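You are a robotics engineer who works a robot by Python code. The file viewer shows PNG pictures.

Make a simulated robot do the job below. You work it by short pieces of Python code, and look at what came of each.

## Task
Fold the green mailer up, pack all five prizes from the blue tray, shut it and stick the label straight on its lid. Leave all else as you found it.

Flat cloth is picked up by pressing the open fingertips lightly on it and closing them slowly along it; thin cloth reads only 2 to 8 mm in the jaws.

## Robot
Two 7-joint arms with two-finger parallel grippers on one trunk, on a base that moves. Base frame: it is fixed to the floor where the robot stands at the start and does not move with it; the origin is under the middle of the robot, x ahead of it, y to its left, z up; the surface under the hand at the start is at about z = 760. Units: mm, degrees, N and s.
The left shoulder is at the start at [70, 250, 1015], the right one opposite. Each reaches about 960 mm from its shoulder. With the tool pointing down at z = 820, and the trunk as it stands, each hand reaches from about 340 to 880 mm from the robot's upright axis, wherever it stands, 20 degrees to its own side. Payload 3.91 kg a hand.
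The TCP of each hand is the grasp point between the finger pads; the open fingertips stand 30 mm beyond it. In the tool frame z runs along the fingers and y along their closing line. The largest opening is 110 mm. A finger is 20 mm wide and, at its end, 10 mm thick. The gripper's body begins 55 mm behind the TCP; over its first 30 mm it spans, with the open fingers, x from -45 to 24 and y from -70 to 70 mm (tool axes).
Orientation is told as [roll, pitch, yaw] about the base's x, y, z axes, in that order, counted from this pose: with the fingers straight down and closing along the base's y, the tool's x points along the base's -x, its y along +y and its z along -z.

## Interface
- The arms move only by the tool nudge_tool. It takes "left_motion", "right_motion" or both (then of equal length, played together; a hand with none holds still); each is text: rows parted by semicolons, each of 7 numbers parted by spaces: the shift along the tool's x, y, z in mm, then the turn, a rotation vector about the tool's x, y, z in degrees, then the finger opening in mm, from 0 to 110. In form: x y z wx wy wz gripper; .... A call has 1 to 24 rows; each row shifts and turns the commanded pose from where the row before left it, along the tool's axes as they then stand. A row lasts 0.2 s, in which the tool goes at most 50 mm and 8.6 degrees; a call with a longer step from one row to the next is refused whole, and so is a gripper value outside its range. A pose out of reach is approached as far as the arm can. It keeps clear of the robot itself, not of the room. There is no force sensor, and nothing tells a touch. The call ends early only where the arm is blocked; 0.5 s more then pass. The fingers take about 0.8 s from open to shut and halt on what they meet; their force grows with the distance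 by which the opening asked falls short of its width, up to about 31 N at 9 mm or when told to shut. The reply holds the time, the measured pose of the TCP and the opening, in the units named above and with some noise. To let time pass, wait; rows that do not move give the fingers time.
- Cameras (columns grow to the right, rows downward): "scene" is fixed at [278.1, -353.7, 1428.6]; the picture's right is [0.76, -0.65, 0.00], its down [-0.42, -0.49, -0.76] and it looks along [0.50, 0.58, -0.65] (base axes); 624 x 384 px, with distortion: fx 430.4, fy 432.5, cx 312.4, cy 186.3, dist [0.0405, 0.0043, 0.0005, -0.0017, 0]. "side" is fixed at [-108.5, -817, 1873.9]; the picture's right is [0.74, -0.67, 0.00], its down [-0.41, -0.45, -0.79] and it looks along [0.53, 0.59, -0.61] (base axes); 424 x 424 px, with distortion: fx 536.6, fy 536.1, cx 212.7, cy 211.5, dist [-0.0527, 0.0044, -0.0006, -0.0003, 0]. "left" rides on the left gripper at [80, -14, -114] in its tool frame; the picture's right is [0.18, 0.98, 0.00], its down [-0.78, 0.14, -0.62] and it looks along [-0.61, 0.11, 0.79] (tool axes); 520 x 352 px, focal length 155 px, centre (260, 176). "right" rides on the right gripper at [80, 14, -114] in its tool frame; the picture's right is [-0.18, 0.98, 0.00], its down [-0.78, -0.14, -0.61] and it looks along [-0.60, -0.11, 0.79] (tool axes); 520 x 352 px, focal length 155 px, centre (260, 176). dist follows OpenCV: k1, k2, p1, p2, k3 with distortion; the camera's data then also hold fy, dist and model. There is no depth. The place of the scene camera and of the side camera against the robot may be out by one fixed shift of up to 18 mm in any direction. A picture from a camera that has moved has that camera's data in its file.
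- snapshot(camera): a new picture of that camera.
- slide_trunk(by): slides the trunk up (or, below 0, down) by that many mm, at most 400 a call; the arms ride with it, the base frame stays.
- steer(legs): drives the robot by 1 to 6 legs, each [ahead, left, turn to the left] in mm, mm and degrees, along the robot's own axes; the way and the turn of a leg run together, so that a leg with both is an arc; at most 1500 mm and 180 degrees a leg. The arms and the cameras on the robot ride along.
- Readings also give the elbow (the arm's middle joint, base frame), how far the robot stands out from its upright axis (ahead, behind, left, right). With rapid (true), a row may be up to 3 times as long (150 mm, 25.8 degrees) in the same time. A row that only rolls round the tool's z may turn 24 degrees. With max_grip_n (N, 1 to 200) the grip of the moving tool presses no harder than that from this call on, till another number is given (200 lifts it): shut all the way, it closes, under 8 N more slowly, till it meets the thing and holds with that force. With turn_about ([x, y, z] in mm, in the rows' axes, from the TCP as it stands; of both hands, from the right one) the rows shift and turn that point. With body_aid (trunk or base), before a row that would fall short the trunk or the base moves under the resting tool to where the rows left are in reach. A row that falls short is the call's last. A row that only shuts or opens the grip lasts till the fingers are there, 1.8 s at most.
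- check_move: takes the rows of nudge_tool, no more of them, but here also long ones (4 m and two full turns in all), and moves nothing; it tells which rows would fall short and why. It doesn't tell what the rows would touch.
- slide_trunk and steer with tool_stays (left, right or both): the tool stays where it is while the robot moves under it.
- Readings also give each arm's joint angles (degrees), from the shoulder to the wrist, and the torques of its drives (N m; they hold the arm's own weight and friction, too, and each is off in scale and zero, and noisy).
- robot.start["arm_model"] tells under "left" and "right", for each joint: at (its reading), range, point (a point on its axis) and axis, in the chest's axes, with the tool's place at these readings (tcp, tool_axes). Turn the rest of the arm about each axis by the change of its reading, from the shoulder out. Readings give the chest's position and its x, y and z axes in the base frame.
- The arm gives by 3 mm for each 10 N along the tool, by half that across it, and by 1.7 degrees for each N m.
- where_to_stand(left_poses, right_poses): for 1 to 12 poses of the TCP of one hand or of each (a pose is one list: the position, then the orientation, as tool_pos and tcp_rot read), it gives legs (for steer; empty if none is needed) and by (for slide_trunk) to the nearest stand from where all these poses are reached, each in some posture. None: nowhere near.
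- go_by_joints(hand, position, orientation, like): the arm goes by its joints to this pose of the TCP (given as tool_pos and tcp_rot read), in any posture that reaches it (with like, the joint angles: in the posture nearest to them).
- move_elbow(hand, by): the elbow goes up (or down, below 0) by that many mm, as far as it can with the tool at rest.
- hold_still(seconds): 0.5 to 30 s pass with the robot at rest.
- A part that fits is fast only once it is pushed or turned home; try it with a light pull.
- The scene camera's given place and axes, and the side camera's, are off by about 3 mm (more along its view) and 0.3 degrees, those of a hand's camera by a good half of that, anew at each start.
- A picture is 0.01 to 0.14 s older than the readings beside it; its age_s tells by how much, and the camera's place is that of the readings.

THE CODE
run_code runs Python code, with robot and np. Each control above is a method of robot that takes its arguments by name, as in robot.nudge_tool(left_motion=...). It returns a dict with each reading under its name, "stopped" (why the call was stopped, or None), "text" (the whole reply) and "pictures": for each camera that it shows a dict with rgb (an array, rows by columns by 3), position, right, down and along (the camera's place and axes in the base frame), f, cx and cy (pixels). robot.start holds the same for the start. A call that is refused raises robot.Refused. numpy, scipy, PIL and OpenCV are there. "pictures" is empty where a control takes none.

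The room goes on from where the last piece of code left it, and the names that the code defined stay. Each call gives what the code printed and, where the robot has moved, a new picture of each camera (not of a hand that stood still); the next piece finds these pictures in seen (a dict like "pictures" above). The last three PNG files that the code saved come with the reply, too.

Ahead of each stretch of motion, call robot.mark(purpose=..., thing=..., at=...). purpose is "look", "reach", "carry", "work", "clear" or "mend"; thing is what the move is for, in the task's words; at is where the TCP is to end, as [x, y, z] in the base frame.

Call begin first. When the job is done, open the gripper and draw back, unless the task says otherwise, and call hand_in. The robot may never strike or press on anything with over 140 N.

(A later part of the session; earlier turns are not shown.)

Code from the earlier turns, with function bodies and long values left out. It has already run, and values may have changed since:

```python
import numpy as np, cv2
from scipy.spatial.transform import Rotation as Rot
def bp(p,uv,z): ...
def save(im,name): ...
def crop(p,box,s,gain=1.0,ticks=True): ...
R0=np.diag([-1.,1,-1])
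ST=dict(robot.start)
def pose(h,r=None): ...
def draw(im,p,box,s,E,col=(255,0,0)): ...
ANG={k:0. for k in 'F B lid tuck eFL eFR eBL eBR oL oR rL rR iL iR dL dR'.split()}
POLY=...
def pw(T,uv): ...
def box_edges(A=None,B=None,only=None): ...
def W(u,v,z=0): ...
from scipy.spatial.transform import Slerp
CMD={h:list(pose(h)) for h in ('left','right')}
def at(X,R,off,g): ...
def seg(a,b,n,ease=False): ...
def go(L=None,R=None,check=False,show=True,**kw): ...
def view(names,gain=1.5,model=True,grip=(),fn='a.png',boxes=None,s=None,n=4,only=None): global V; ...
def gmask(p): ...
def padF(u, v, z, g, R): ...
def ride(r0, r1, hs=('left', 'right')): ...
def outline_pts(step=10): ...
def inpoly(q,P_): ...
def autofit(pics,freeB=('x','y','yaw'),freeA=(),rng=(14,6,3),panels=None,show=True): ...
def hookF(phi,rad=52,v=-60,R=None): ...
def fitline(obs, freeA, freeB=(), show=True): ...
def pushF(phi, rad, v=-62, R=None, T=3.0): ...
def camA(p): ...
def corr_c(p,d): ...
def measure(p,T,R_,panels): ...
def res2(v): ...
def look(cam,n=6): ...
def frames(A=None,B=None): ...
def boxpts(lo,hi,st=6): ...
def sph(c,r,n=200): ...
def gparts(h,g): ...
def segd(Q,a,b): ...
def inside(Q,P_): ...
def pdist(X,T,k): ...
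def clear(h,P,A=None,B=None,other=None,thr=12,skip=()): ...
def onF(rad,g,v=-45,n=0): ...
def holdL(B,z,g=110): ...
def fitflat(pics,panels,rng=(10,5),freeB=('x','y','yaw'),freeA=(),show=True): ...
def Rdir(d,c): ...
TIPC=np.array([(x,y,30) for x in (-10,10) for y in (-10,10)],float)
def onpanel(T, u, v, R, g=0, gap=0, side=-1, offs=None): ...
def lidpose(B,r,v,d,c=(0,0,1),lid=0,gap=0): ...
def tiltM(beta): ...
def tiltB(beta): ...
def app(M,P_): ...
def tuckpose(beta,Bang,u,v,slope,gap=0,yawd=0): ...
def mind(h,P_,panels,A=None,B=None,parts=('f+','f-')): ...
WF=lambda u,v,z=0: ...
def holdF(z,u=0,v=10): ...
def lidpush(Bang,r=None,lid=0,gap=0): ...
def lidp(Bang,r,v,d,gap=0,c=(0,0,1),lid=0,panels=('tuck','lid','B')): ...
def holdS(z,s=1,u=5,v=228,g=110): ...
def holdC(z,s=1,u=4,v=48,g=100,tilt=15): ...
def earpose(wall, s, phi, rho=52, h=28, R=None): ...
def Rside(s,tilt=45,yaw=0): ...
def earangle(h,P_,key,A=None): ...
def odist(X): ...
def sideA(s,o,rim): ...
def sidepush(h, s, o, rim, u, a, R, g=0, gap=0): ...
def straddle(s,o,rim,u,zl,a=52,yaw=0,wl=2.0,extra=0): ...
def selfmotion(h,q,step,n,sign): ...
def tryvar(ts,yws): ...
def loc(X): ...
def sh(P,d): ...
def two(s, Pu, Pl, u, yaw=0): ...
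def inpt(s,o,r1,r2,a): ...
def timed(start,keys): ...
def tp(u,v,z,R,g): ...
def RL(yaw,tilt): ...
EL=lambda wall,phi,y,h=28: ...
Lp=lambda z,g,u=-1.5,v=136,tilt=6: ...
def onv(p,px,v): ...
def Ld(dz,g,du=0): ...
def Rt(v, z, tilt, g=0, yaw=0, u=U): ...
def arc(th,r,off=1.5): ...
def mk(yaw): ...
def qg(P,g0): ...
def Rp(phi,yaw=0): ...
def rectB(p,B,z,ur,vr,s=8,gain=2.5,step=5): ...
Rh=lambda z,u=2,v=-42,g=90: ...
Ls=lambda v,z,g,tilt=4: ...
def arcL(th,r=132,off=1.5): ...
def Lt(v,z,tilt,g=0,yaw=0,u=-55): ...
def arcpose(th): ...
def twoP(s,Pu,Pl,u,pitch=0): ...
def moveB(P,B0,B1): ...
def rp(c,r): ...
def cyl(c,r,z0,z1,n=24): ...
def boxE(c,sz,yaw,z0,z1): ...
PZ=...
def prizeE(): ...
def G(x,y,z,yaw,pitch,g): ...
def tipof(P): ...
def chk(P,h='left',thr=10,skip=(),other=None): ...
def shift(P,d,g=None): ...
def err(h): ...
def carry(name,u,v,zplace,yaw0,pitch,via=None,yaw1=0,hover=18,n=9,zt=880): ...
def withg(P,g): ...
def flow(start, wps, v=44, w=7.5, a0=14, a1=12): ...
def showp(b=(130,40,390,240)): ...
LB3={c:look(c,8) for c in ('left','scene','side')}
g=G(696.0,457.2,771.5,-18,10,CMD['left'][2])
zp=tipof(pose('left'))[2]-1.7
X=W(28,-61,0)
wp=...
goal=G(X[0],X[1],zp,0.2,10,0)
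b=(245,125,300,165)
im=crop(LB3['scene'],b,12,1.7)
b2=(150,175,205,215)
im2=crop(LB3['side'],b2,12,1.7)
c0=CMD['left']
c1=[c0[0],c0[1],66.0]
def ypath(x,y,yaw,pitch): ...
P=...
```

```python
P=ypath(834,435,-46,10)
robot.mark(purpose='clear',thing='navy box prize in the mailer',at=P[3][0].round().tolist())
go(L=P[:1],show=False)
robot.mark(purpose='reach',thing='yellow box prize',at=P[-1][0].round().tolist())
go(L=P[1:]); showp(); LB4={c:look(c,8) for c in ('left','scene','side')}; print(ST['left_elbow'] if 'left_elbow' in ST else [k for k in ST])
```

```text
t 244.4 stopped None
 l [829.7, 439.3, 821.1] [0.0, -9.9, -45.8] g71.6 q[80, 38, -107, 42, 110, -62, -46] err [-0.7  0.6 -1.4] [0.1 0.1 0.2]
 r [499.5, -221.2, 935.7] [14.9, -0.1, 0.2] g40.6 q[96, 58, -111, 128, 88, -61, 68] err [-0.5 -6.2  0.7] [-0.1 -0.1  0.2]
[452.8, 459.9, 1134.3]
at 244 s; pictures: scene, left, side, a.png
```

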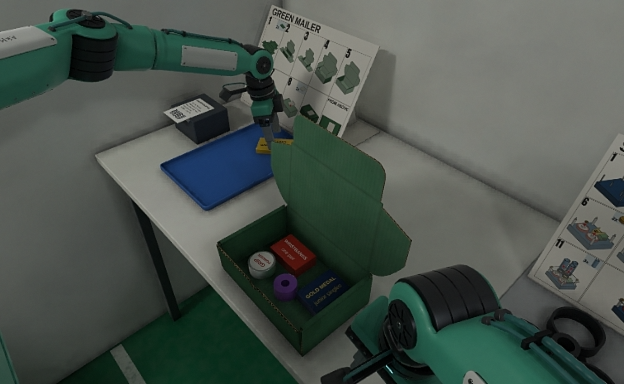

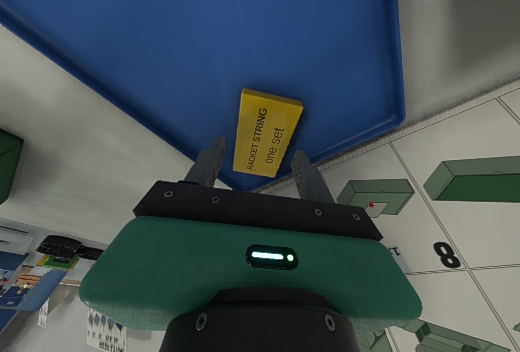

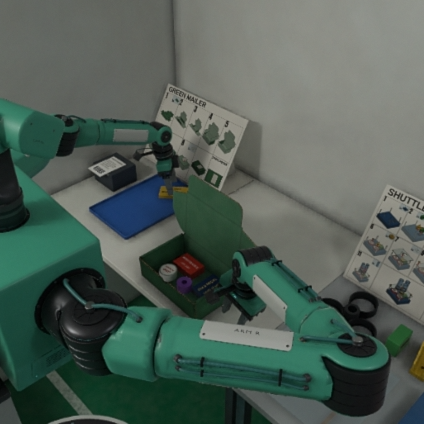

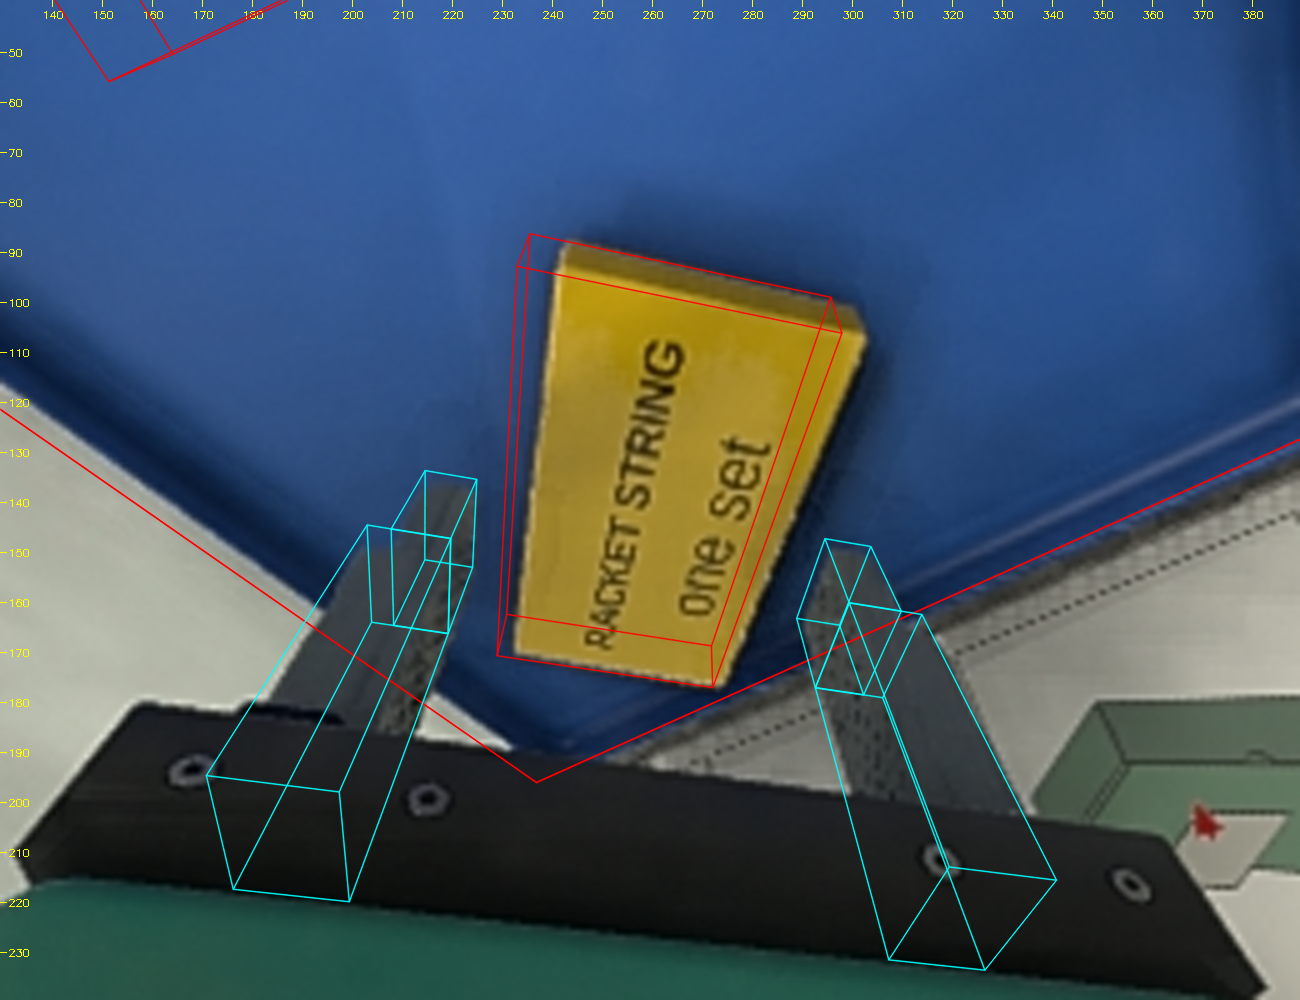

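```python
Cs=np.array([bp(LB4['left'],q,780.5) for q in [(240.6,93.8),(303,106.8),(274.5,177.3),(232.2,170.2)]]); print(Cs.round(1))
yc=Cs.mean(0); yy=np.degrees(np.arctan2(*((Cs[2]-Cs[1]+Cs[3]-Cs[0])[[1,0]])))
print(yc,np.linalg.norm(Cs[1]-Cs[0]),np.linalg.norm(Cs[2]-Cs[1]),yy)
save(crop(LB4['left'],(320,90,520,352),5,1.3),'a.png')
save(crop(LB3['scene'],(240,0,390,145),9,1.5),'b.png')
```

```text
[[782.5 452.7 780.5]
 [823.  491.7 780.5]
 [889.7 420.8 780.5]
 [847.4 382.2 780.5]]
[835.63785238 436.84450056 780.5       ] 56.21524463553988 97.26496729000874 -47.04729352635057
at 244 s; pictures: a.png, b.png
```

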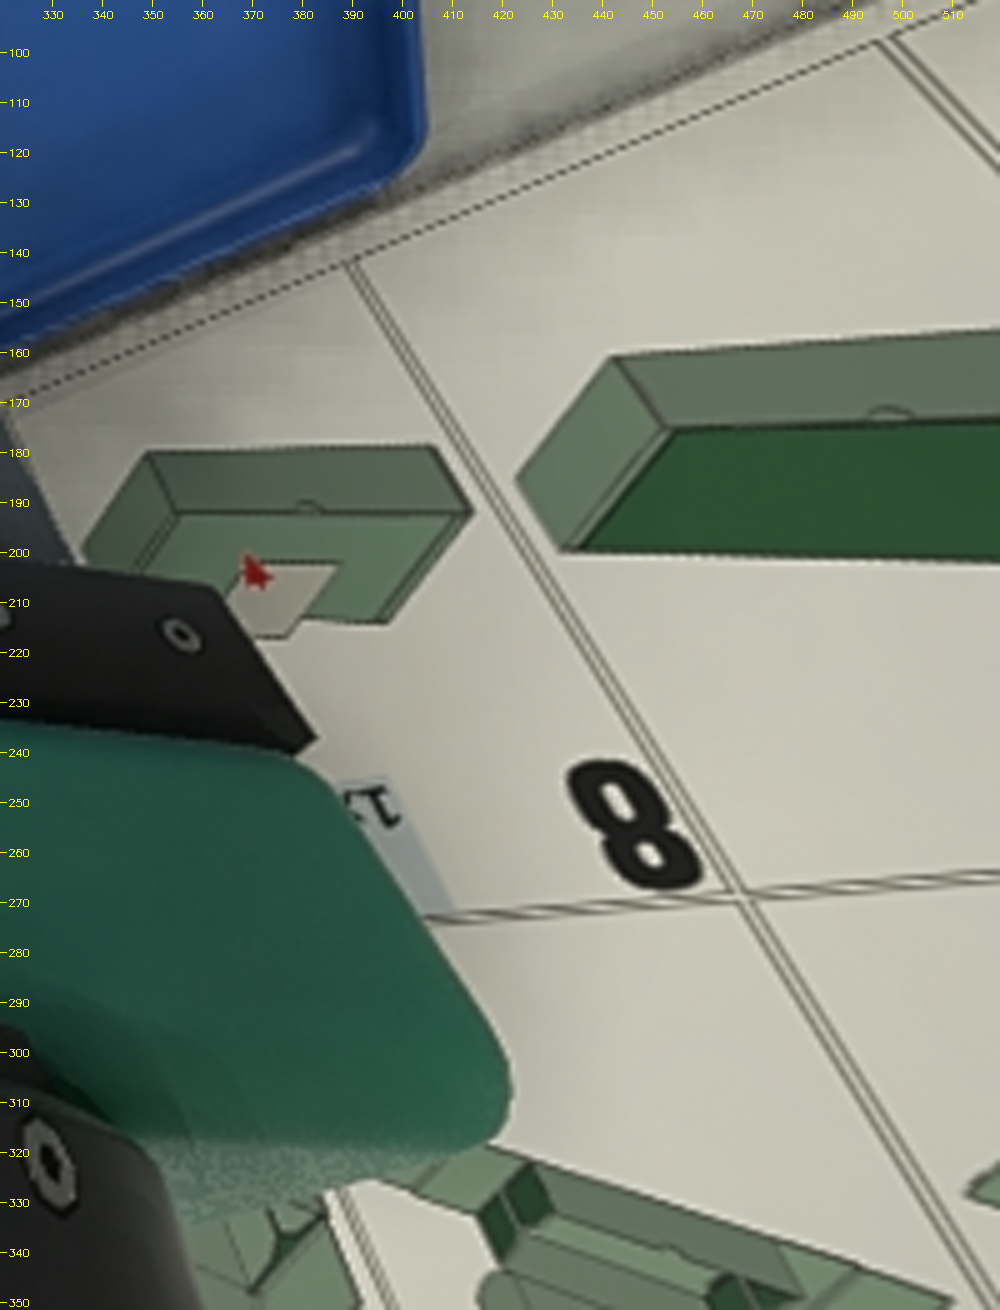

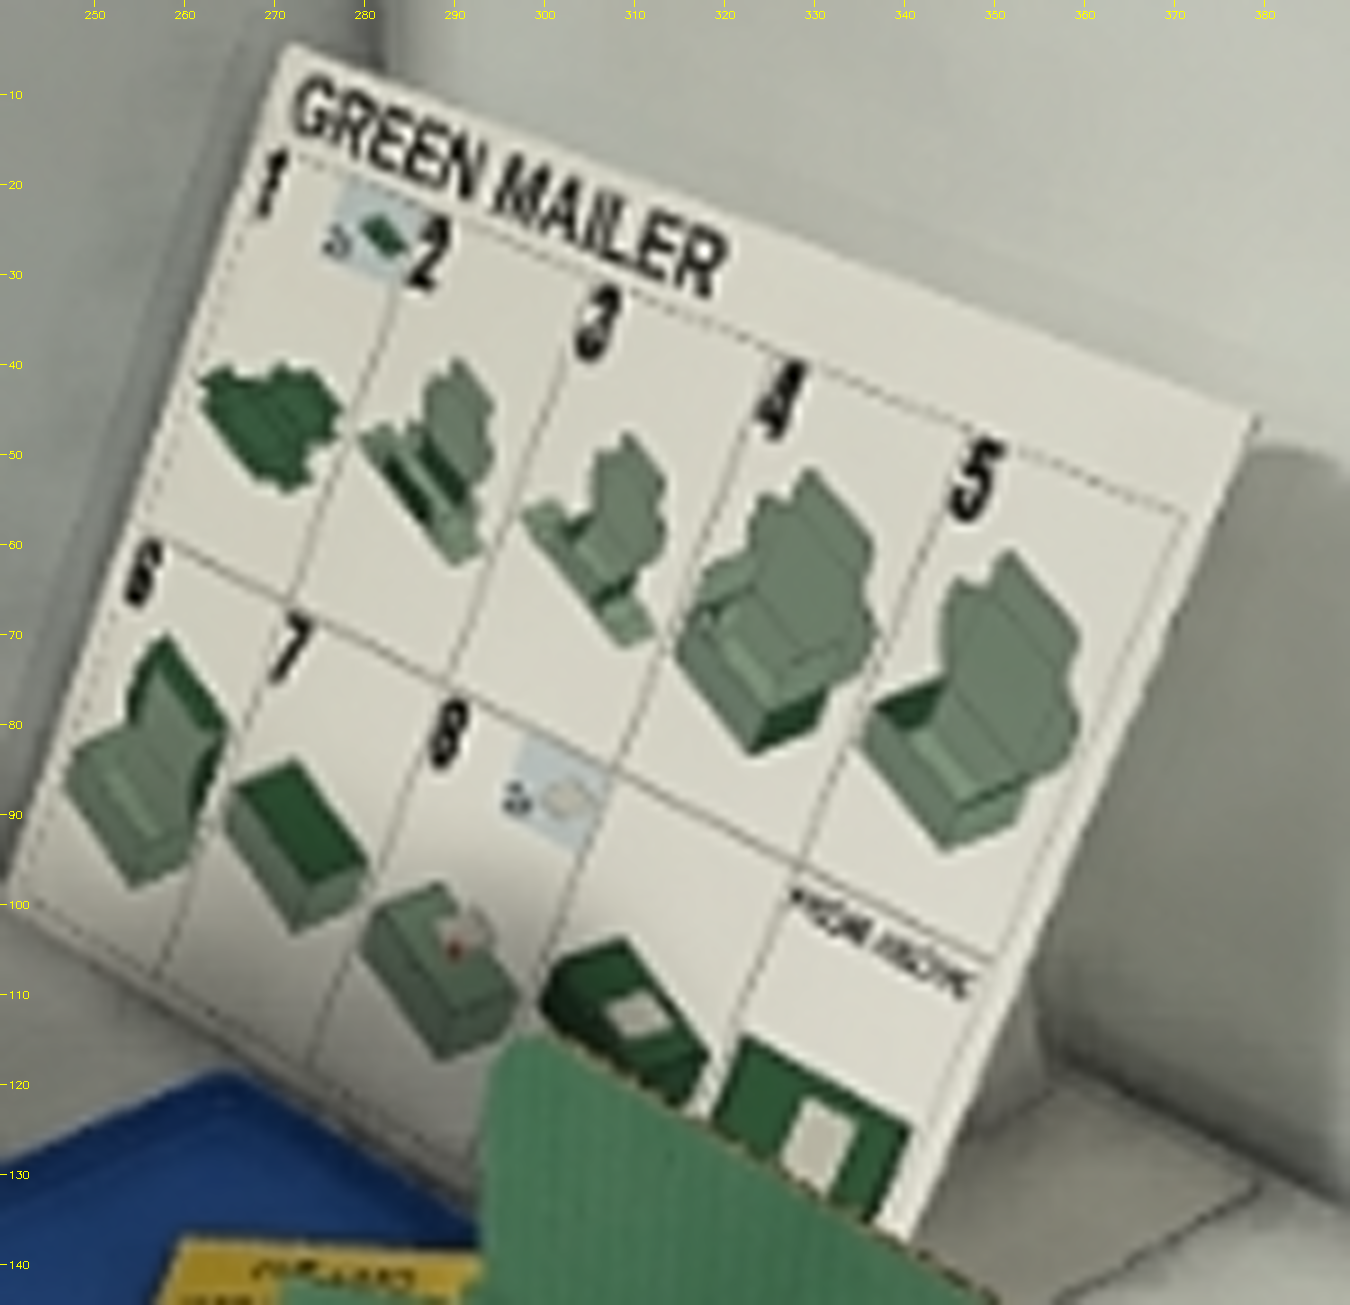

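```python
PZ['yellow']={'c':(835.6,436.8),'sz':np.array([97,57]),'yaw':-47,'top':780.5}
g=G(836.2,436.0,770.6,-47,10,CMD['left'][2]); g[0]=g[0]-err('left')*np.array([1,1,0.7])
robot.mark(purpose='reach',thing='yellow box prize',at=g[0].round().tolist())
P=seg(CMD['left'],g,2,ease=True)
P=P+[P[-1]]+withg([P[-1]],0.0)
go(L=P,max_grip_n=14); print(tipof(pose('left')))
showp()
zp=tipof(pose('left'))[2]-1.7+20.5
X=W(24,-61,0); c0=CMD['left']
wp=[shift(c0,(-3,0,40)),G(740,420,852,-36,10,0),G(640,360,876,-18,10,0),G(585,270,884,-5,10,0),G(580,150,884,0,10,0),G(X[0]-14,X[1]+36,870,0.2,10,0),G(X[0]-3,X[1]+2,835,0.2,10,0),G(X[0],X[1],zp+16,0.2,10,0)]
P=flow(c0,wp); chk(withg(P,57),other=pose('right'),thr=12); goal=G(X[0],X[1],zp,0.2,10,0)
# held box clearance
T=frames(); off=(np.array([[a,b,c] for a in np.linspace(-48.5,48.5,8) for b in np.linspace(-29,29,5) for c in (-16,0)])@Rot.from_euler('z',-47,degrees=True).as_matrix().T+[835.6,436.8,780.5]-pose('left')[0])@pose('left')[1]
print([round(min(pdist(off@p[1].T+p[0],T[k],k).min() for k in POLY)) for p in P])
```

```text
t 246.7 stopped None
 l [832.0, 439.0, 799.9] [-0.1, -10.0, -46.8] g56.8 q[78, 36, -105, 37, 110, -62, -50] err [-1.3 -0.3 -1.3] [-0.1  0.1  0.2]
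 r [499.6, -221.2, 935.6] [14.9, -0.1, 0.4] g40.6 q[96, 58, -111, 128, 88, -61, 68] err [-0.4 -6.2  0.6] [-0.1 -0.1  0.4]
[835.5279366  435.16664079 770.35581241]
20 rows [(1, 'f+-tray 8, f--tray 8'), (19, 'f--rR 11, f--iR 11'), (20, 'f--rR 10, f--iR 10')]
[251, 240, 220, 186, 159, 132, 105, 81, 60, 48, 43, 41, 41, 42, 40, 34, 26, 16, 12, 10]
at 247 s; pictures: scene, left, side, a.png
```

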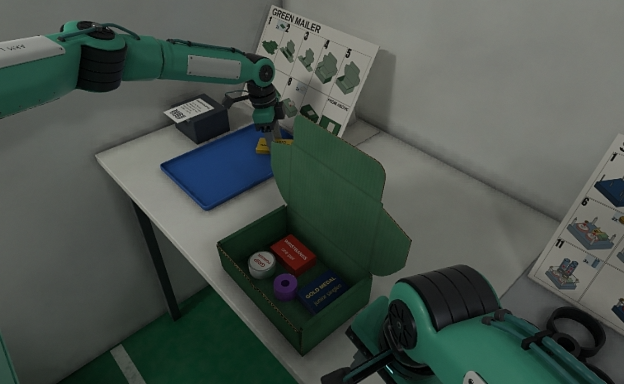

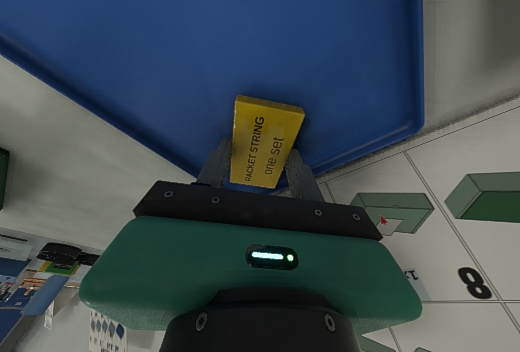

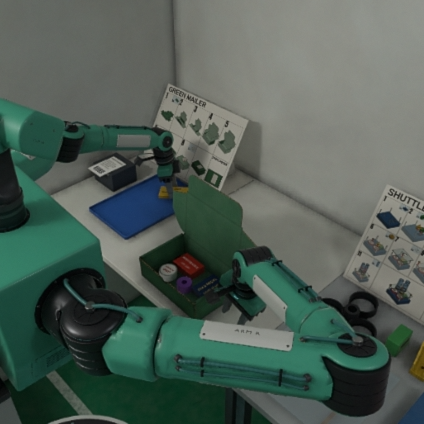

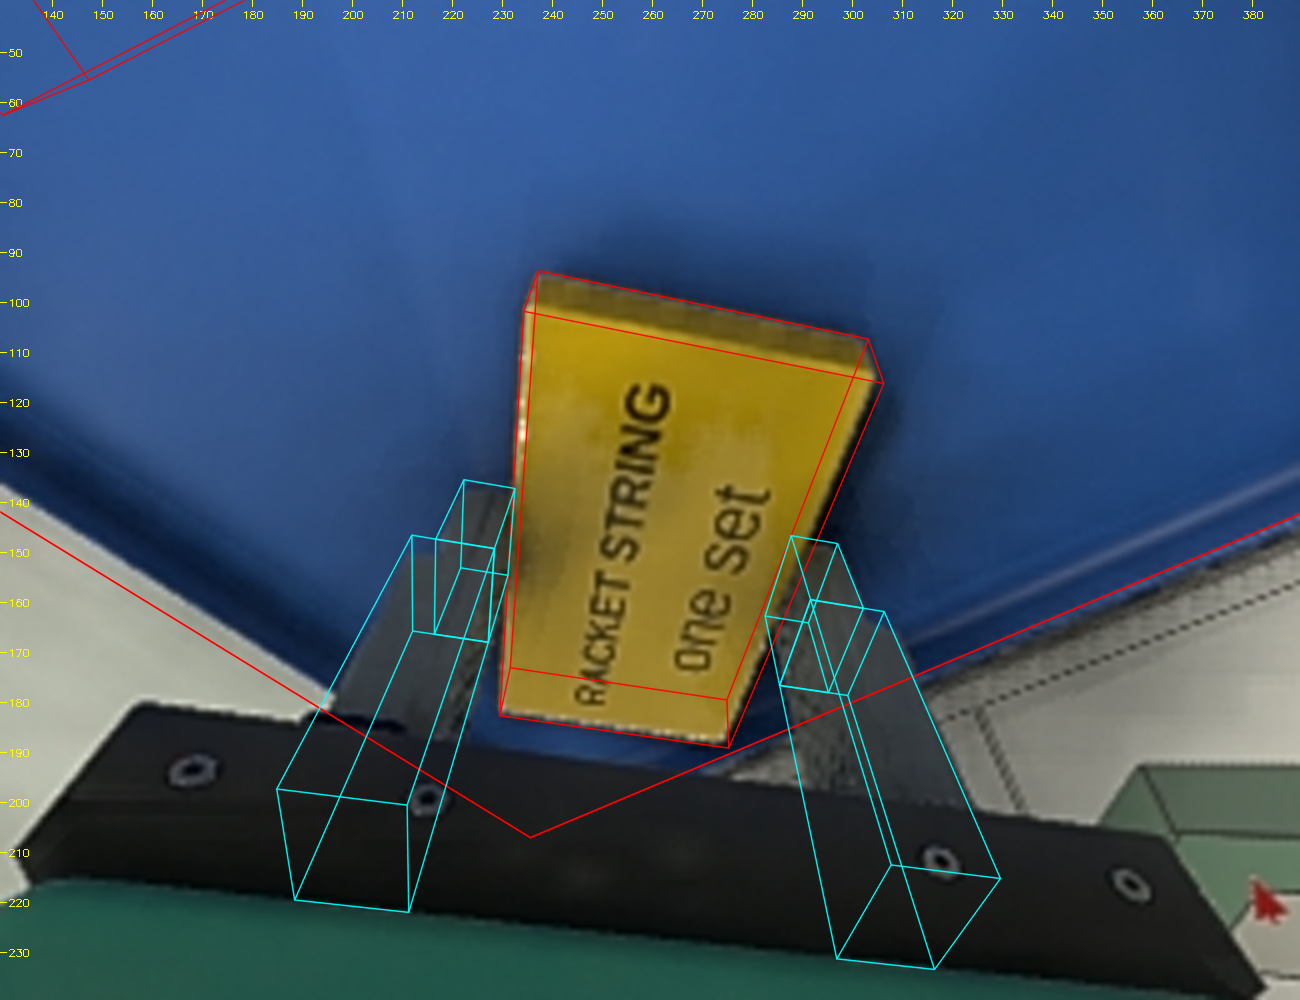

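```python
robot.mark(purpose='carry',thing='yellow box prize',at=goal[0].round().tolist())
go(L=P)
print(loc(tipof(pose('left'))))
goal[0]=goal[0]-err('left')+np.array([0,0,0.3])
P=seg(CMD['left'],goal,2,ease=True)
go(L=P); print(loc(tipof(pose('left'))),tipof(pose('left')),zp)
view(['left'],model=False)
```

```text
t 251.7 stopped None
 l [602.4, -6.3, 834.9] [-0.1, -10.1, 0.1] g56.1 q[88, 18, -113, 101, 72, -66, 90] err [-1.8 -1.8  0.2] [-0.1 -0.1 -0.1]
 r [499.4, -220.8, 935.0] [15.0, -0.1, 0.4] g40.6 q[97, 58, -111, 128, 89, -62, 68] err [-0.6 -5.8  0. ] [ 0.  -0.1  0.4]
[ 22.2 -62.9  41.1]
t 252.6 stopped None
 l [606.3, -4.0, 819.3] [0.1, -10.0, 0.1] g56.1 q[87, 18, -114, 100, 71, -66, 90] err [ 0.3 -1.3  0.5] [ 0.1  0.  -0.1]
 r [499.3, -220.7, 935.0] [15.0, -0.1, 0.4] g40.6 q[97, 58, -111, 128, 89, -62, 68] err [-0.7 -5.7  0. ] [ 0.  -0.1  0.4]
[ 26.1 -60.5  25.5] [611.50933808  -3.93854805 789.75581241] 789.1558124080618
at 253 s; pictures: scene, left, side, a.png
```

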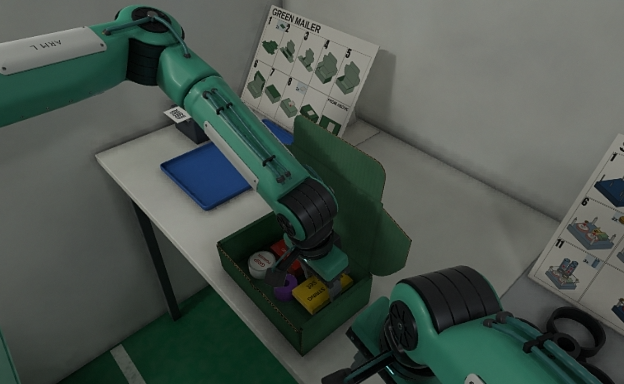

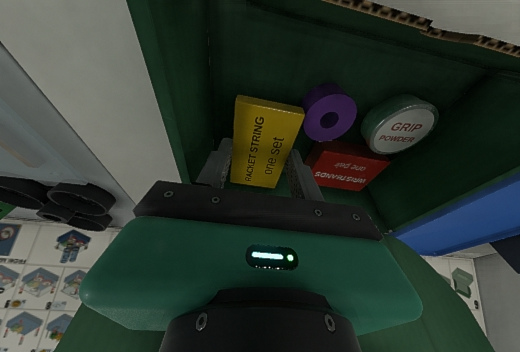

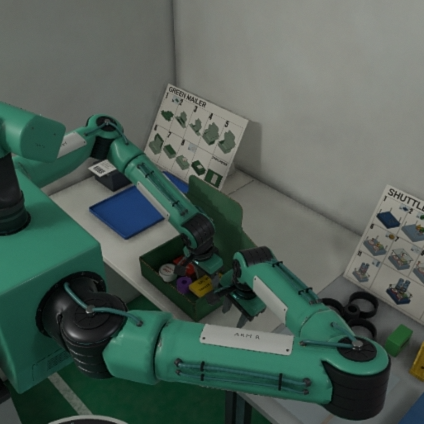

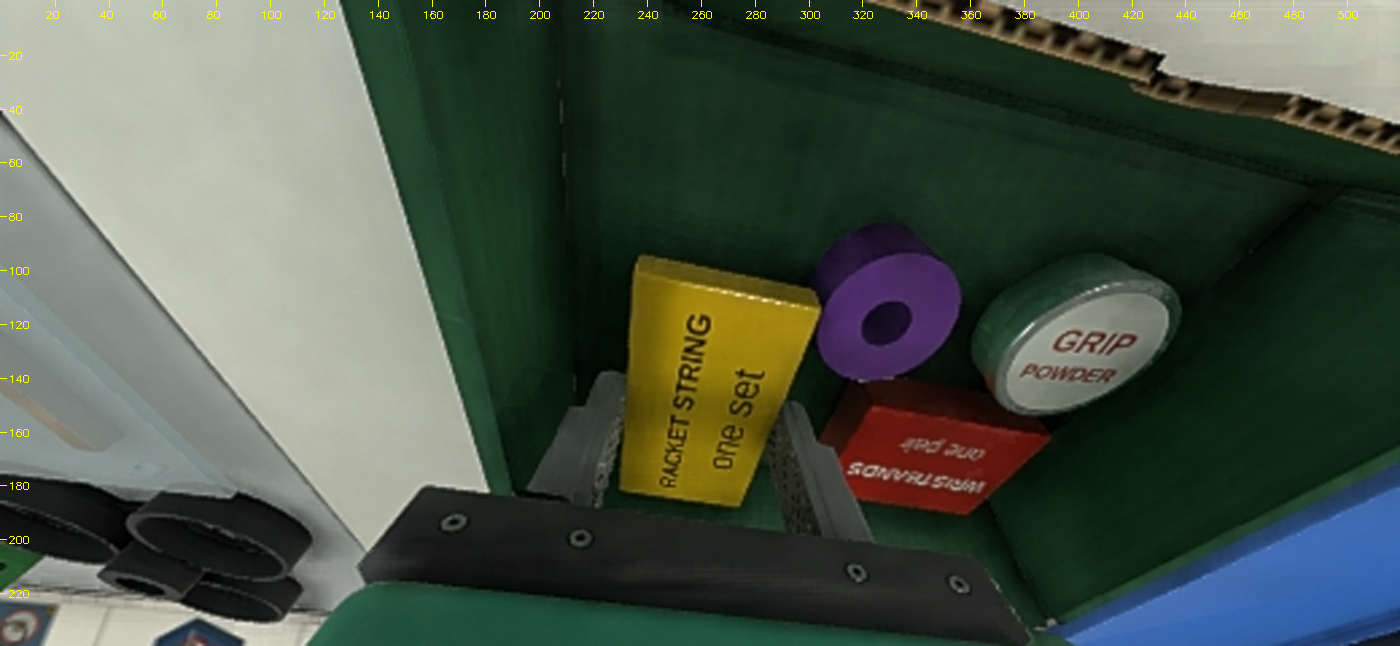

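```python
for k in ('floor','F','B','lid','tuck','dL','oL','rL','iL','eFL'): print(k,np.round(POLY[k],1).tolist())
print(TIPC)
print({k:v for k,v in ST.items() if k not in('text','pictures')})
import json
print(json.dumps(robot.start['arm_model']['left'])[:2500])
```

```text
floor [[-80, -123], [80, -123], [80, 123], [-80, 123]]
F [[-80, -121], [-80, 121], [-151, 121], [-151, 10], [-144, 7], [-141, 0], [-144, -7], [-151, -10], [-151, -121]]
B [[80, -121], [152, -121], [152, 121], [80, 121]]
lid [[152.0, -113.0], [306.5, -113.0], [306.5, 113.0], [152.0, 113.0]]
tuck [[306.5, -107.0], [355.0, -107.0], [366.0, -102.0], [371.0, -91.0], [371.0, 91.0], [366.0, 102.0], [355.0, 107.0], [306.5, 107.0]]
dL [[154, 113], [160, 127], [172, 142], [196, 162], [222, 176], [276, 176], [298, 113]]
oL [[-79.5, 123.0], [79.5, 123.0], [79.5, 195.5], [-79.5, 195.5]]
rL [[-76.0, 195.5], [76.0, 195.5], [76.0, 202.5], [-76.0, 202.5]]
iL [[-76.0, 202.5], [76.0, 202.5], [73.0, 274.0], [-73.0, 274.0]]
eFL [[-82.0, 121.0], [-82.0, 195.0], [-136.0, 195.0], [-147.5, 170.0], [-149.0, 121.0]]
[[-10. -10.  30.]
 [-10.  10.  30.]
 [ 10. -10.  30.]
 [ 10.  10.  30.]]
{'stopped': None, 't': 252.6, 'left_tool_pos': [606.3, -4.0, 819.3], 'left_tcp_rot': [0.1, -10.0, 0.1], 'left_finger_gap': 56.1, 'left_joint angles': [86.9, 17.7, -114.0, 100.0, 71.0, -65.5, 89.6], 'left_joint torques': [25.87, -0.74, 9.23, 0.45, -0.19, 0.18, 0.21], 'left_elbow': [519.2, 332.5, 1155.9], 'right_tool_pos': [499.3, -220.7, 935.0], 'right_tcp_rot': [15.0, -0.1, 0.4], 'right_finger_gap': 40.6, 'right_joint angles': [96.8, 58.0, -110.6, 128.5, 88.9, -62.0, 68.0], 'right_joint torques': [16.09, -0.82, 7.92, 1.95, 0.05, 0.25, -0.01], 'right_elbow': [358.0, -601.0, 1207.2], "left joints allow a turn about the tool's z of": [260.0, -90.0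], 'trunk travel left (down, up)': [-622.0, 318.0], 'robot x, y, heading': [62.3, -20.1, -0.3], 'stands out': [578.0, 290.0, 427.0, 656.0], 'chest position': [65.2, -21.4, 1190.8], 'chest axes': [[1.0, -0.0041, -0.0039], [0.0041, 1.0, 0.0009], [0.0039, -0.001, 1.0]]}
{"at": [70.46, 49.62, -53.09, 121.31, 90.04, -114.94, 67.6], "range": [[-66.0, 170.0], [-23.0, 147.0], [-147.0, 147.0], [2.0, 144.0], [-164.0, 164.0], [-115.0, 115.0], [-172.0, 172.0]], "point": [[66.0, 174.3, -3.9], [66.0, 249.9, -3.9], [139.4, 341.3, -29.6], [326.1, 544.2, -82.2], [385.2, 452.6, -32.0], [471.5, 241.6, 74.5], [471.9, 241.6, 19.5]], "axis": [[0.0, -1.0, -0.0001], [0.3308, -0.0001, 0.9437], [-0.6114, -0.7618, 0.2142], [0.1673, -0.389, -0.9059], [-0.3431, 0.8385, -0.4234], [-0.9244, -0.3814, -0.0063], [-0.0065, -0.0005, 1.0]], "slides": [false, false, false, false, false, false, false], "tcp": [472.7, 241.7, -115.4], "tool_axes": [[-1.0, -0.0003, -0.0065], [-0.0003, 1.0, 0.0005], [0.0065, 0.0005, -1.0]]}
at 253 s; pictures: none, as the robot has not moved
```

```python
b=(255,100,425,290); im=crop(LB3['scene'],b,7,1.8); draw(im,LB3['scene'],b,7,box_edges(only=['lid','tuck','dL','dR','B'])); save(im,'a.png')
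b=(160,160,280,300); im=crop(LB3['side'],b,9,1.8); draw(im,LB3['side'],b,9,box_edges(only=['lid','tuck','dL','dR','B'])); save(im,'b.png')
```

```text
at 253 s; pictures: a.png, b.png
```

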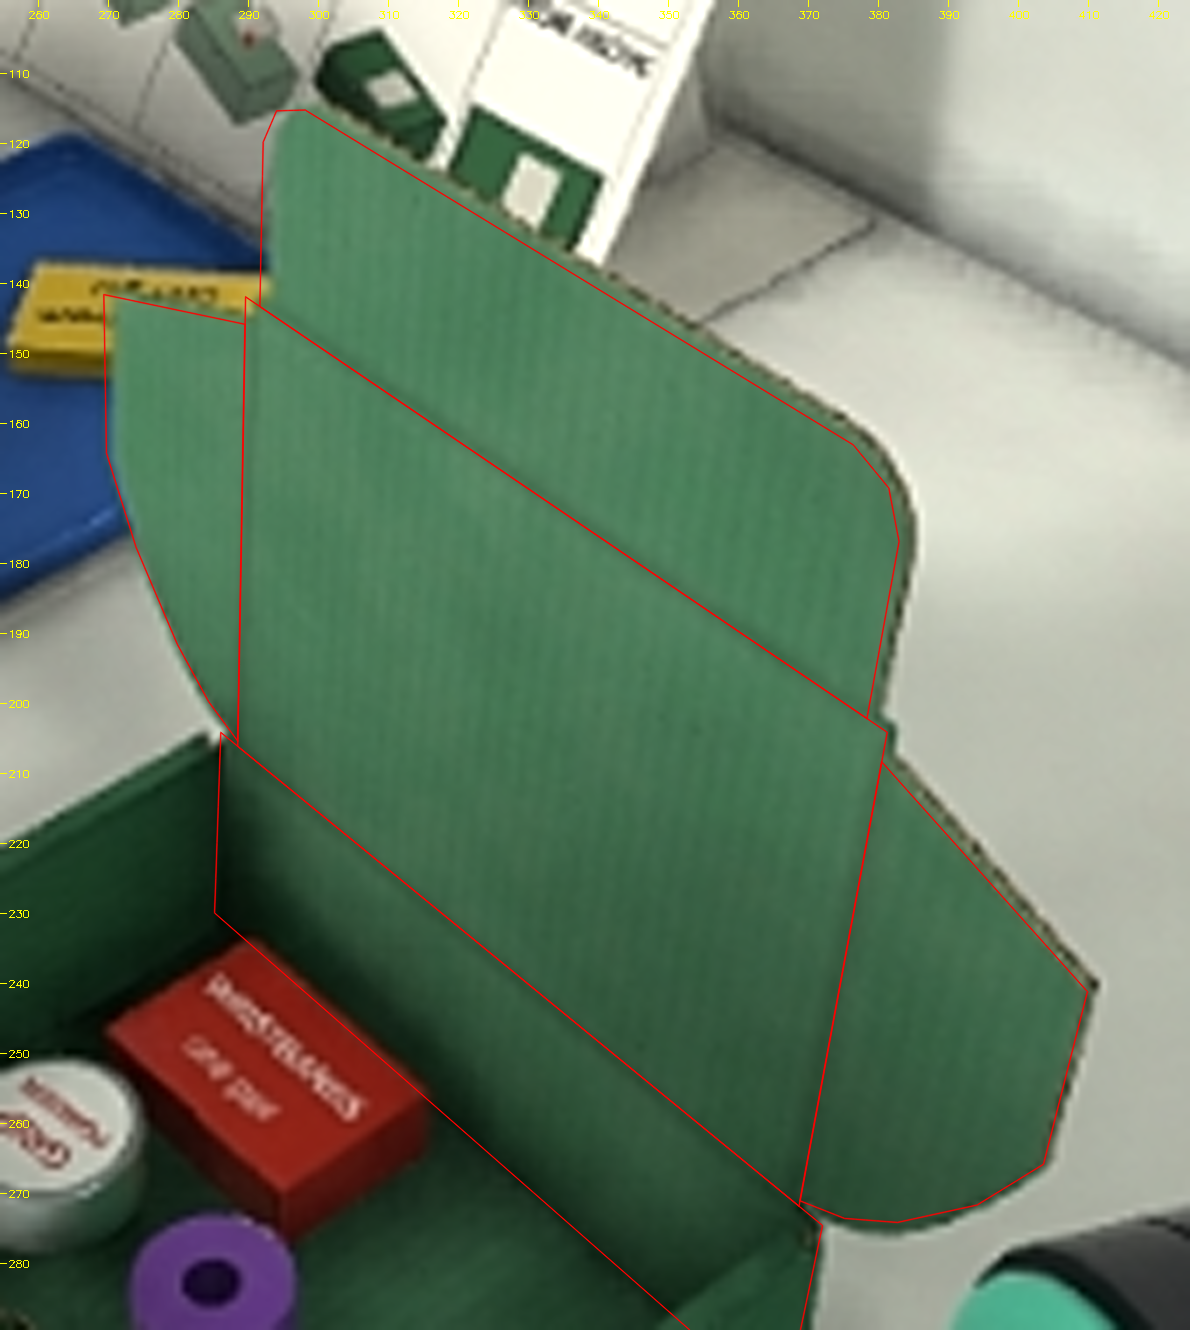

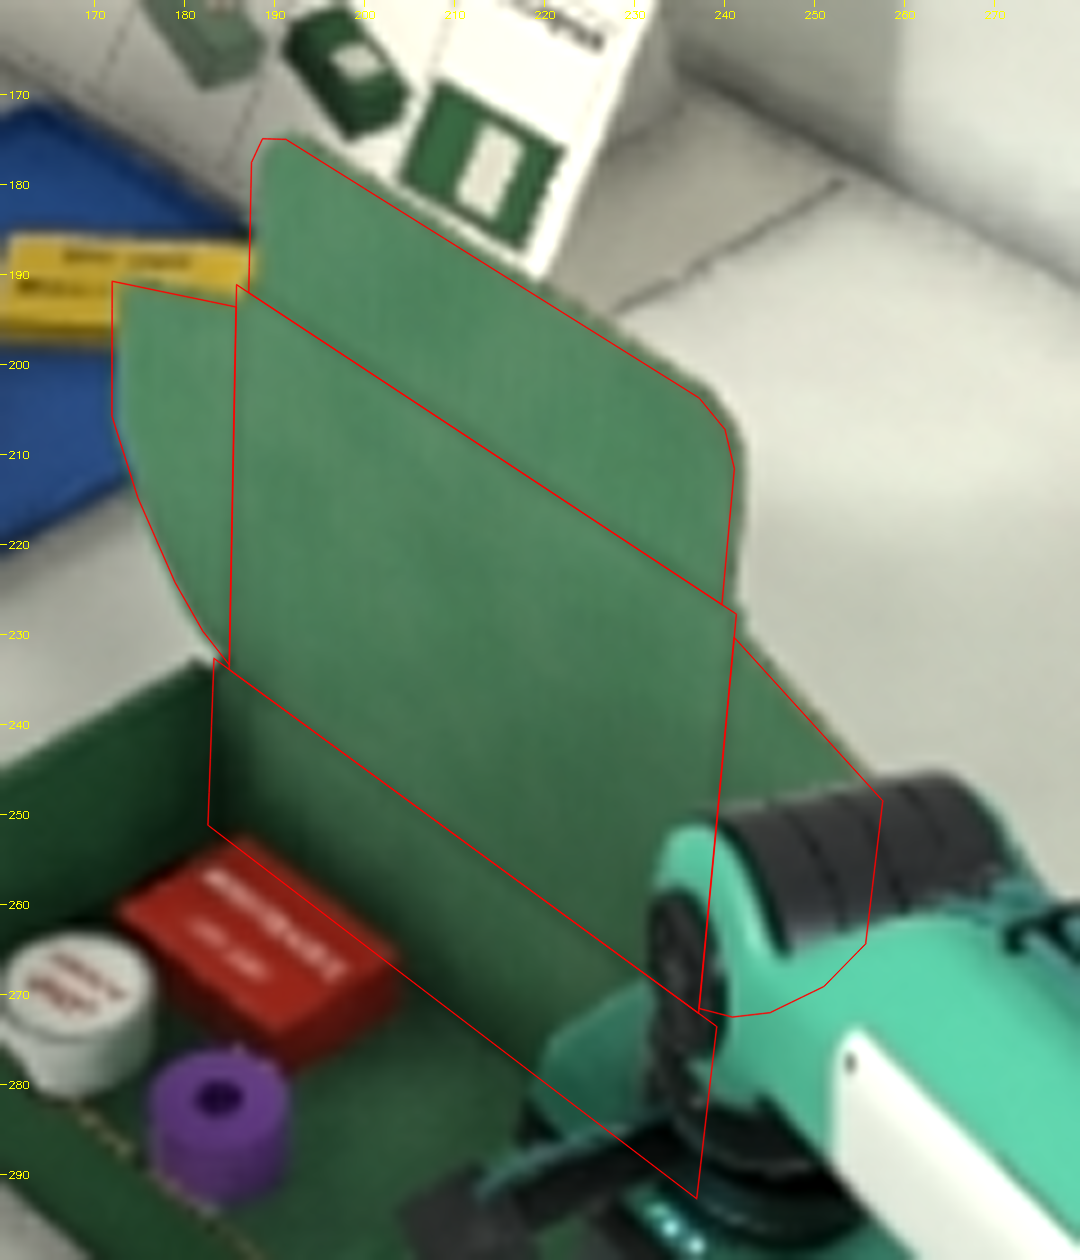

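```python
ANG['lid']=0.4
def ptuck(th,g,back=0,up=1,d=33,A=None):
    T=frames(dict(A or ANG,tuck=th))['tuck']; x=np.array([up,0,0.]); z=np.array([0,1.,0])
    return at(pw(T,(306.5+d,-85-back,-1.5)),T[:3,:3]@np.c_[x,np.cross(z,x),z],(0,0,30),g)
PSI=28; FT=(106,47)
def pflap(s,th,g,back=0,A=None):
    n='dL' if s>0 else 'dR'; T=frames(dict(A or ANG,**{n:th}))[n]; c,sn=np.cos(np.radians(PSI)),np.sin(np.radians(PSI))
    z=np.array([-c,-s*sn,0]); x=np.array([-sn,s*c,0])
    return at(pw(T,np.array([152+FT[0],s*(113+FT[1]),-1.5])-z*back),T[:3,:3]@np.c_[x,np.cross(z,x),z],(0,0,30),g)
def Aat(al,B,tuck=63,fl=100): return dict(ANG,B=B,lid=180-al-B,tuck=tuck,dL=fl,dR=fl)
def rpy(R): return (Rot.from_matrix(R@R0.T).as_euler('xyz',degrees=True)).round(1)
for up in (1,-1):
    P=[ptuck(0,30,50,up),ptuck(0,30,0,up)]+[ptuck(t,0,0,up) for t in (45,90,130,70)]+[ptuck(70,30,45,up),pflap(-1,0,30,50),pflap(-1,0,30,0),pflap(-1,50,0),pflap(-1,100,0)]+[pflap(-1,100,0,0,Aat(a,89)) for a in (75,55,34)]
    print(up); r=go(R=P,check=True)
c0=CMD['left']
P=[shift(c0,(-5,0,100)),G(590,170,900,-30,10,30),pflap(1,0,30,50),pflap(1,0,30,0),pflap(1,50,0),pflap(1,100,0)]+[pflap(1,100,0,0,Aat(a,89)) for a in (75,55,34)]
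r=go(L=P,check=True)
for p in P: print(p[0].round(),rpy(p[1]))
for a in (95,75,55,40,34,30):
    for tk in (50,63,75):
        A=Aat(a,89,tk); print(a,tk,clear('left',pflap(1,100,3,0,A),A,other=pflap(-1,100,3,0,A),skip=('dL',)))
```

```text
1
14 rows: right hand would fall short: row 11, 12, 13, 14 (row 11: the arm would meet the other arm; short by 34.0 mm and 33.0 degrees; another posture of the arm reaches the last pose; with body_aid the robot looks for a place from which the rows are in reach)
-1
14 rows: right hand would fall short: row 5, 6, 11, 12, 13, 14 (row 5: joint 7 at its end (1 is at the shoulder); short by 9.0 mm and 17.0 degrees; another posture of the arm reaches the last pose; with body_aid the robot looks for a place from which the rows are in reach)
9 rows: every row is in reach
[601.  -3. 919.] [ -0.  -10.    0.2]
[585. 173. 930.] [ -0. -10. -30.]
[ 684.  254. 1011.] [ -5.  -27.9 -87.4]
[681. 231. 967.] [ -5.  -27.9 -87.4]
[634. 209. 970.] [ -3.1 -24.6 -38.4]
[621. 159. 971.] [  0.8 -23.6   9.9]
[574. 159. 947.] [ -3.5 -42.7  12.3]
[541. 159. 909.] [-12.3 -62.   19.3]
[523. 159. 859.] [-52.5 -79.5  57.9]
95 50 body-tuck 4
95 63 f--tuck 11, body-tuck 5
95 75 f+-tuck 8, f--tuck 3
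75 50 body-tuck 4
75 63 f--tuck 11, body-tuck 5
75 75 f+-tuck 8, f--tuck 3
55 50 body-tuck 4
55 63 f--tuck 11, body-tuck 5
55 75 f+-tuck 8, f--tuck 3
40 50 body-tuck 4
40 63 f--tuck 11, body-tuck 5
40 75 f+-tuck 8, f--tuck 3
34 50 f+-eFL 12, f+-oL 11, f+-rL 7, f+-iL 7, body-tuck 4
34 63 f+-eFL 12, f+-oL 11, f+-rL 7, f+-iL 7, f--tuck 11, body-tuck 5
34 75 f+-tuck 8, f+-eFL 12, f+-oL 11, f+-rL 7, f+-iL 7, f--tuck 3
30 50 f+-F 2, f+-eFL 4, f+-oL 4, f+-rL -1, f+-iL -0, f--F 5, body-tuck 4
30 63 f+-F 2, f+-eFL 4, f+-oL 4, f+-rL -1, f+-iL -0, f--F 5, f--tuck 11, body-tuck 5
30 75 f+-F 2, f+-tuck 8, f+-eFL 4, f+-oL 4, f+-rL -1, f+-iL -0, f--F 5, f--tuck 3
at 253 s; pictures: scene, side
```

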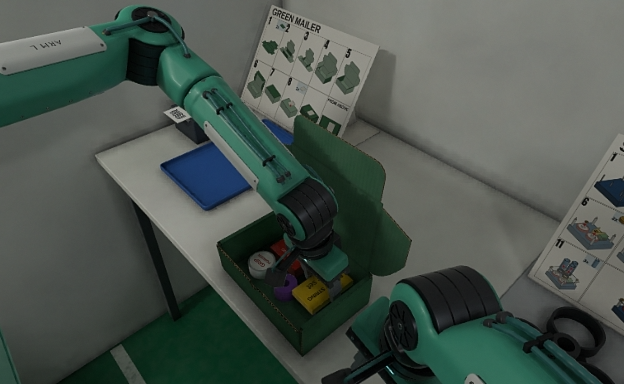

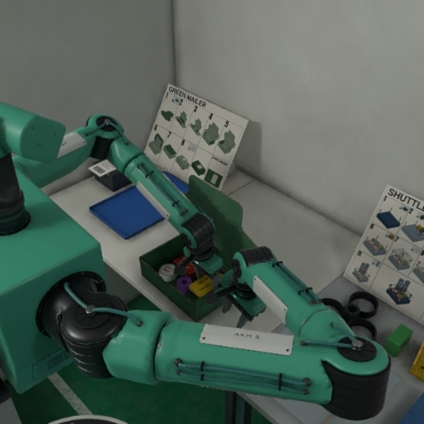

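```python
PR=[ptuck(0,30,50),ptuck(0,30,0)]+[ptuck(t,0,0) for t in (65,130,70)]+[ptuck(70,30,45),pflap(-1,0,30,50),pflap(-1,0,30,0),pflap(-1,50,0),pflap(-1,100,0)]+[pflap(-1,100,0,0,Aat(a,89)) for a in (75,55,44,34)]
PL=[shift(c0,(-5,0,100)),G(590,170,900,-30,10,30)]+[pflap(1,0,30,50)]*5+[pflap(1,0,30,0),pflap(1,50,0),pflap(1,100,0)]+[pflap(1,100,0,0,Aat(a,89)) for a in (75,55,44,34)]
A=Aat(34,89)
PR+= [pflap(-1,100,12,80,A)]; PL+=[PL[-1]]
r=go(L=PL,R=PR,check=True)
print(r.keys())
```

```text
15 rows: every row is in reach
dict_keys(['stopped', 'text', 'every row is in reach', 'pictures'])
at 253 s; pictures: scene, side
```

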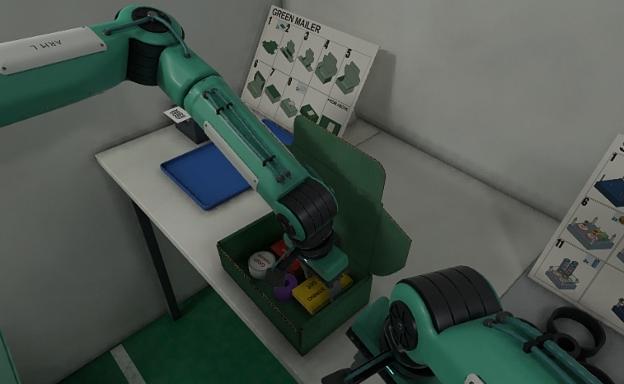

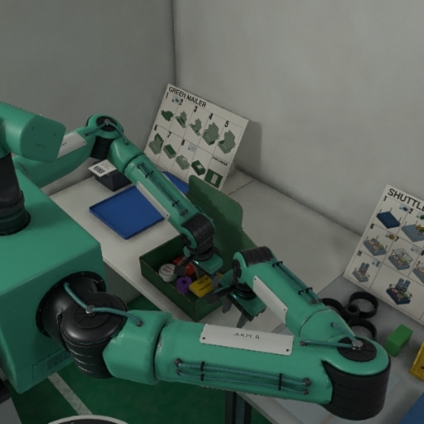

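```python
c0=CMD['left']; c1=[c0[0],c0[1],65.0]
eL=pflap(1,0,32,42); eR=ptuck(0,32,36)
def mid(a,b,t,d=(0,0,0),g=None):
    R_=Slerp([0,1],Rot.from_matrix([a[1],b[1]]))(t).as_matrix(); tip=tipof(a)*(1-t)+tipof(b)*t+np.array(d,float)
    return at(tip,R_,(0,0,30),a[2]+(b[2]-a[2])*t if g is None else g)
u1=shift(c1,(-8,0,62))
PL=qg(flow(c1,[u1,mid(u1,eL,0.25,(-38,0,22),60),mid(u1,eL,0.6,(-45,5,25),45),mid(u1,eL,0.88,(-22,4,14),32),eL]),65.0)
r0=CMD['right']
PR=qg(flow(r0,[mid(r0,eR,0.5,(0,-25,12)),mid(r0,eR,0.88,(0,-12,3),32),eR]),r0[2])
n=max(len(PL),len(PR)); print(len(PL),len(PR))
PLp=PL+[PL[-1]]*(n-len(PL)); PRp=PR+[PR[-1]]*(n-len(PR))
print([(i,c) for i,c in enumerate(clear('left',a,other=b,thr=12) for a,b in zip(PLp,PRp)) if c])
print([(i,c) for i,c in enumerate(clear('right',b,thr=14) for b in PRp) if c])
r=go(L=PL,R=PR,check=True)
```

```text
16 18
[(0, 'f--rR 8, f--iR 8'), (12, 'f+-dL 9'), (13, 'f+-dL 10')]
[]
18 rows: every row is in reach
at 253 s; pictures: scene, side
```

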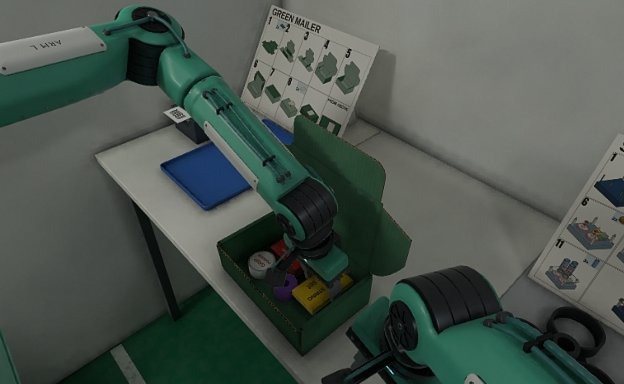

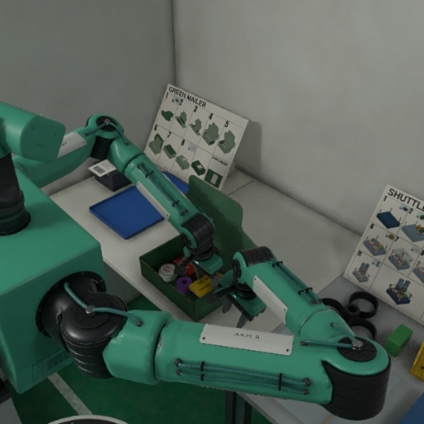

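```python
PL=qg(flow(c1,[u1,mid(u1,eL,0.25,(-38,0,24),60),mid(u1,eL,0.6,(-48,8,36),45),mid(u1,eL,0.88,(-22,12,26),32),eL]),65.0)
print([(i,c) for i,c in enumerate(clear('left',a,thr=14) for a in PL) if c])
robot.mark(purpose='clear',thing='yellow box prize in the mailer',at=u1[0].round().tolist())
go(L=[c1],show=False)
robot.mark(purpose='reach',thing='tuck flap and dust flaps of the mailer lid',at=eR[0].round().tolist())
go(L=PL,R=PR,max_grip_n=200)
view(['right','left'],grip=(),boxes={'left':(0,0,520,260),'right':(0,0,520,260)},n=6)
print(ST['left_elbow'],ST['right_elbow'])
```

```text
[(0, 'f--eBR 13, f--rR 8, f--iR 8'), (1, 'f--rR 13, f--iR 13')]
t 257.9 stopped None
 l [681.2, 251.4, 1002.1] [-5.2, -27.9, -87.2] g34.7 q[95, 54, -99, 91, 119, -72, -58] err [-2.5  0.8 -1.5] [0.  0.1 0.1]
 r [685.9, -97.1, 1021.0] [-89.2, 85.8, -178.7] g34.0 q[55, 40, -63, 89, 152, -49, 97] err [-0.5 -2.9 -0.5] [-0.1 -0.3  0.3]
[381.9, 542.0, 1204.7] [394.1, -516.6, 1013.5]
at 258 s; pictures: scene, right, left, side, a.png
```

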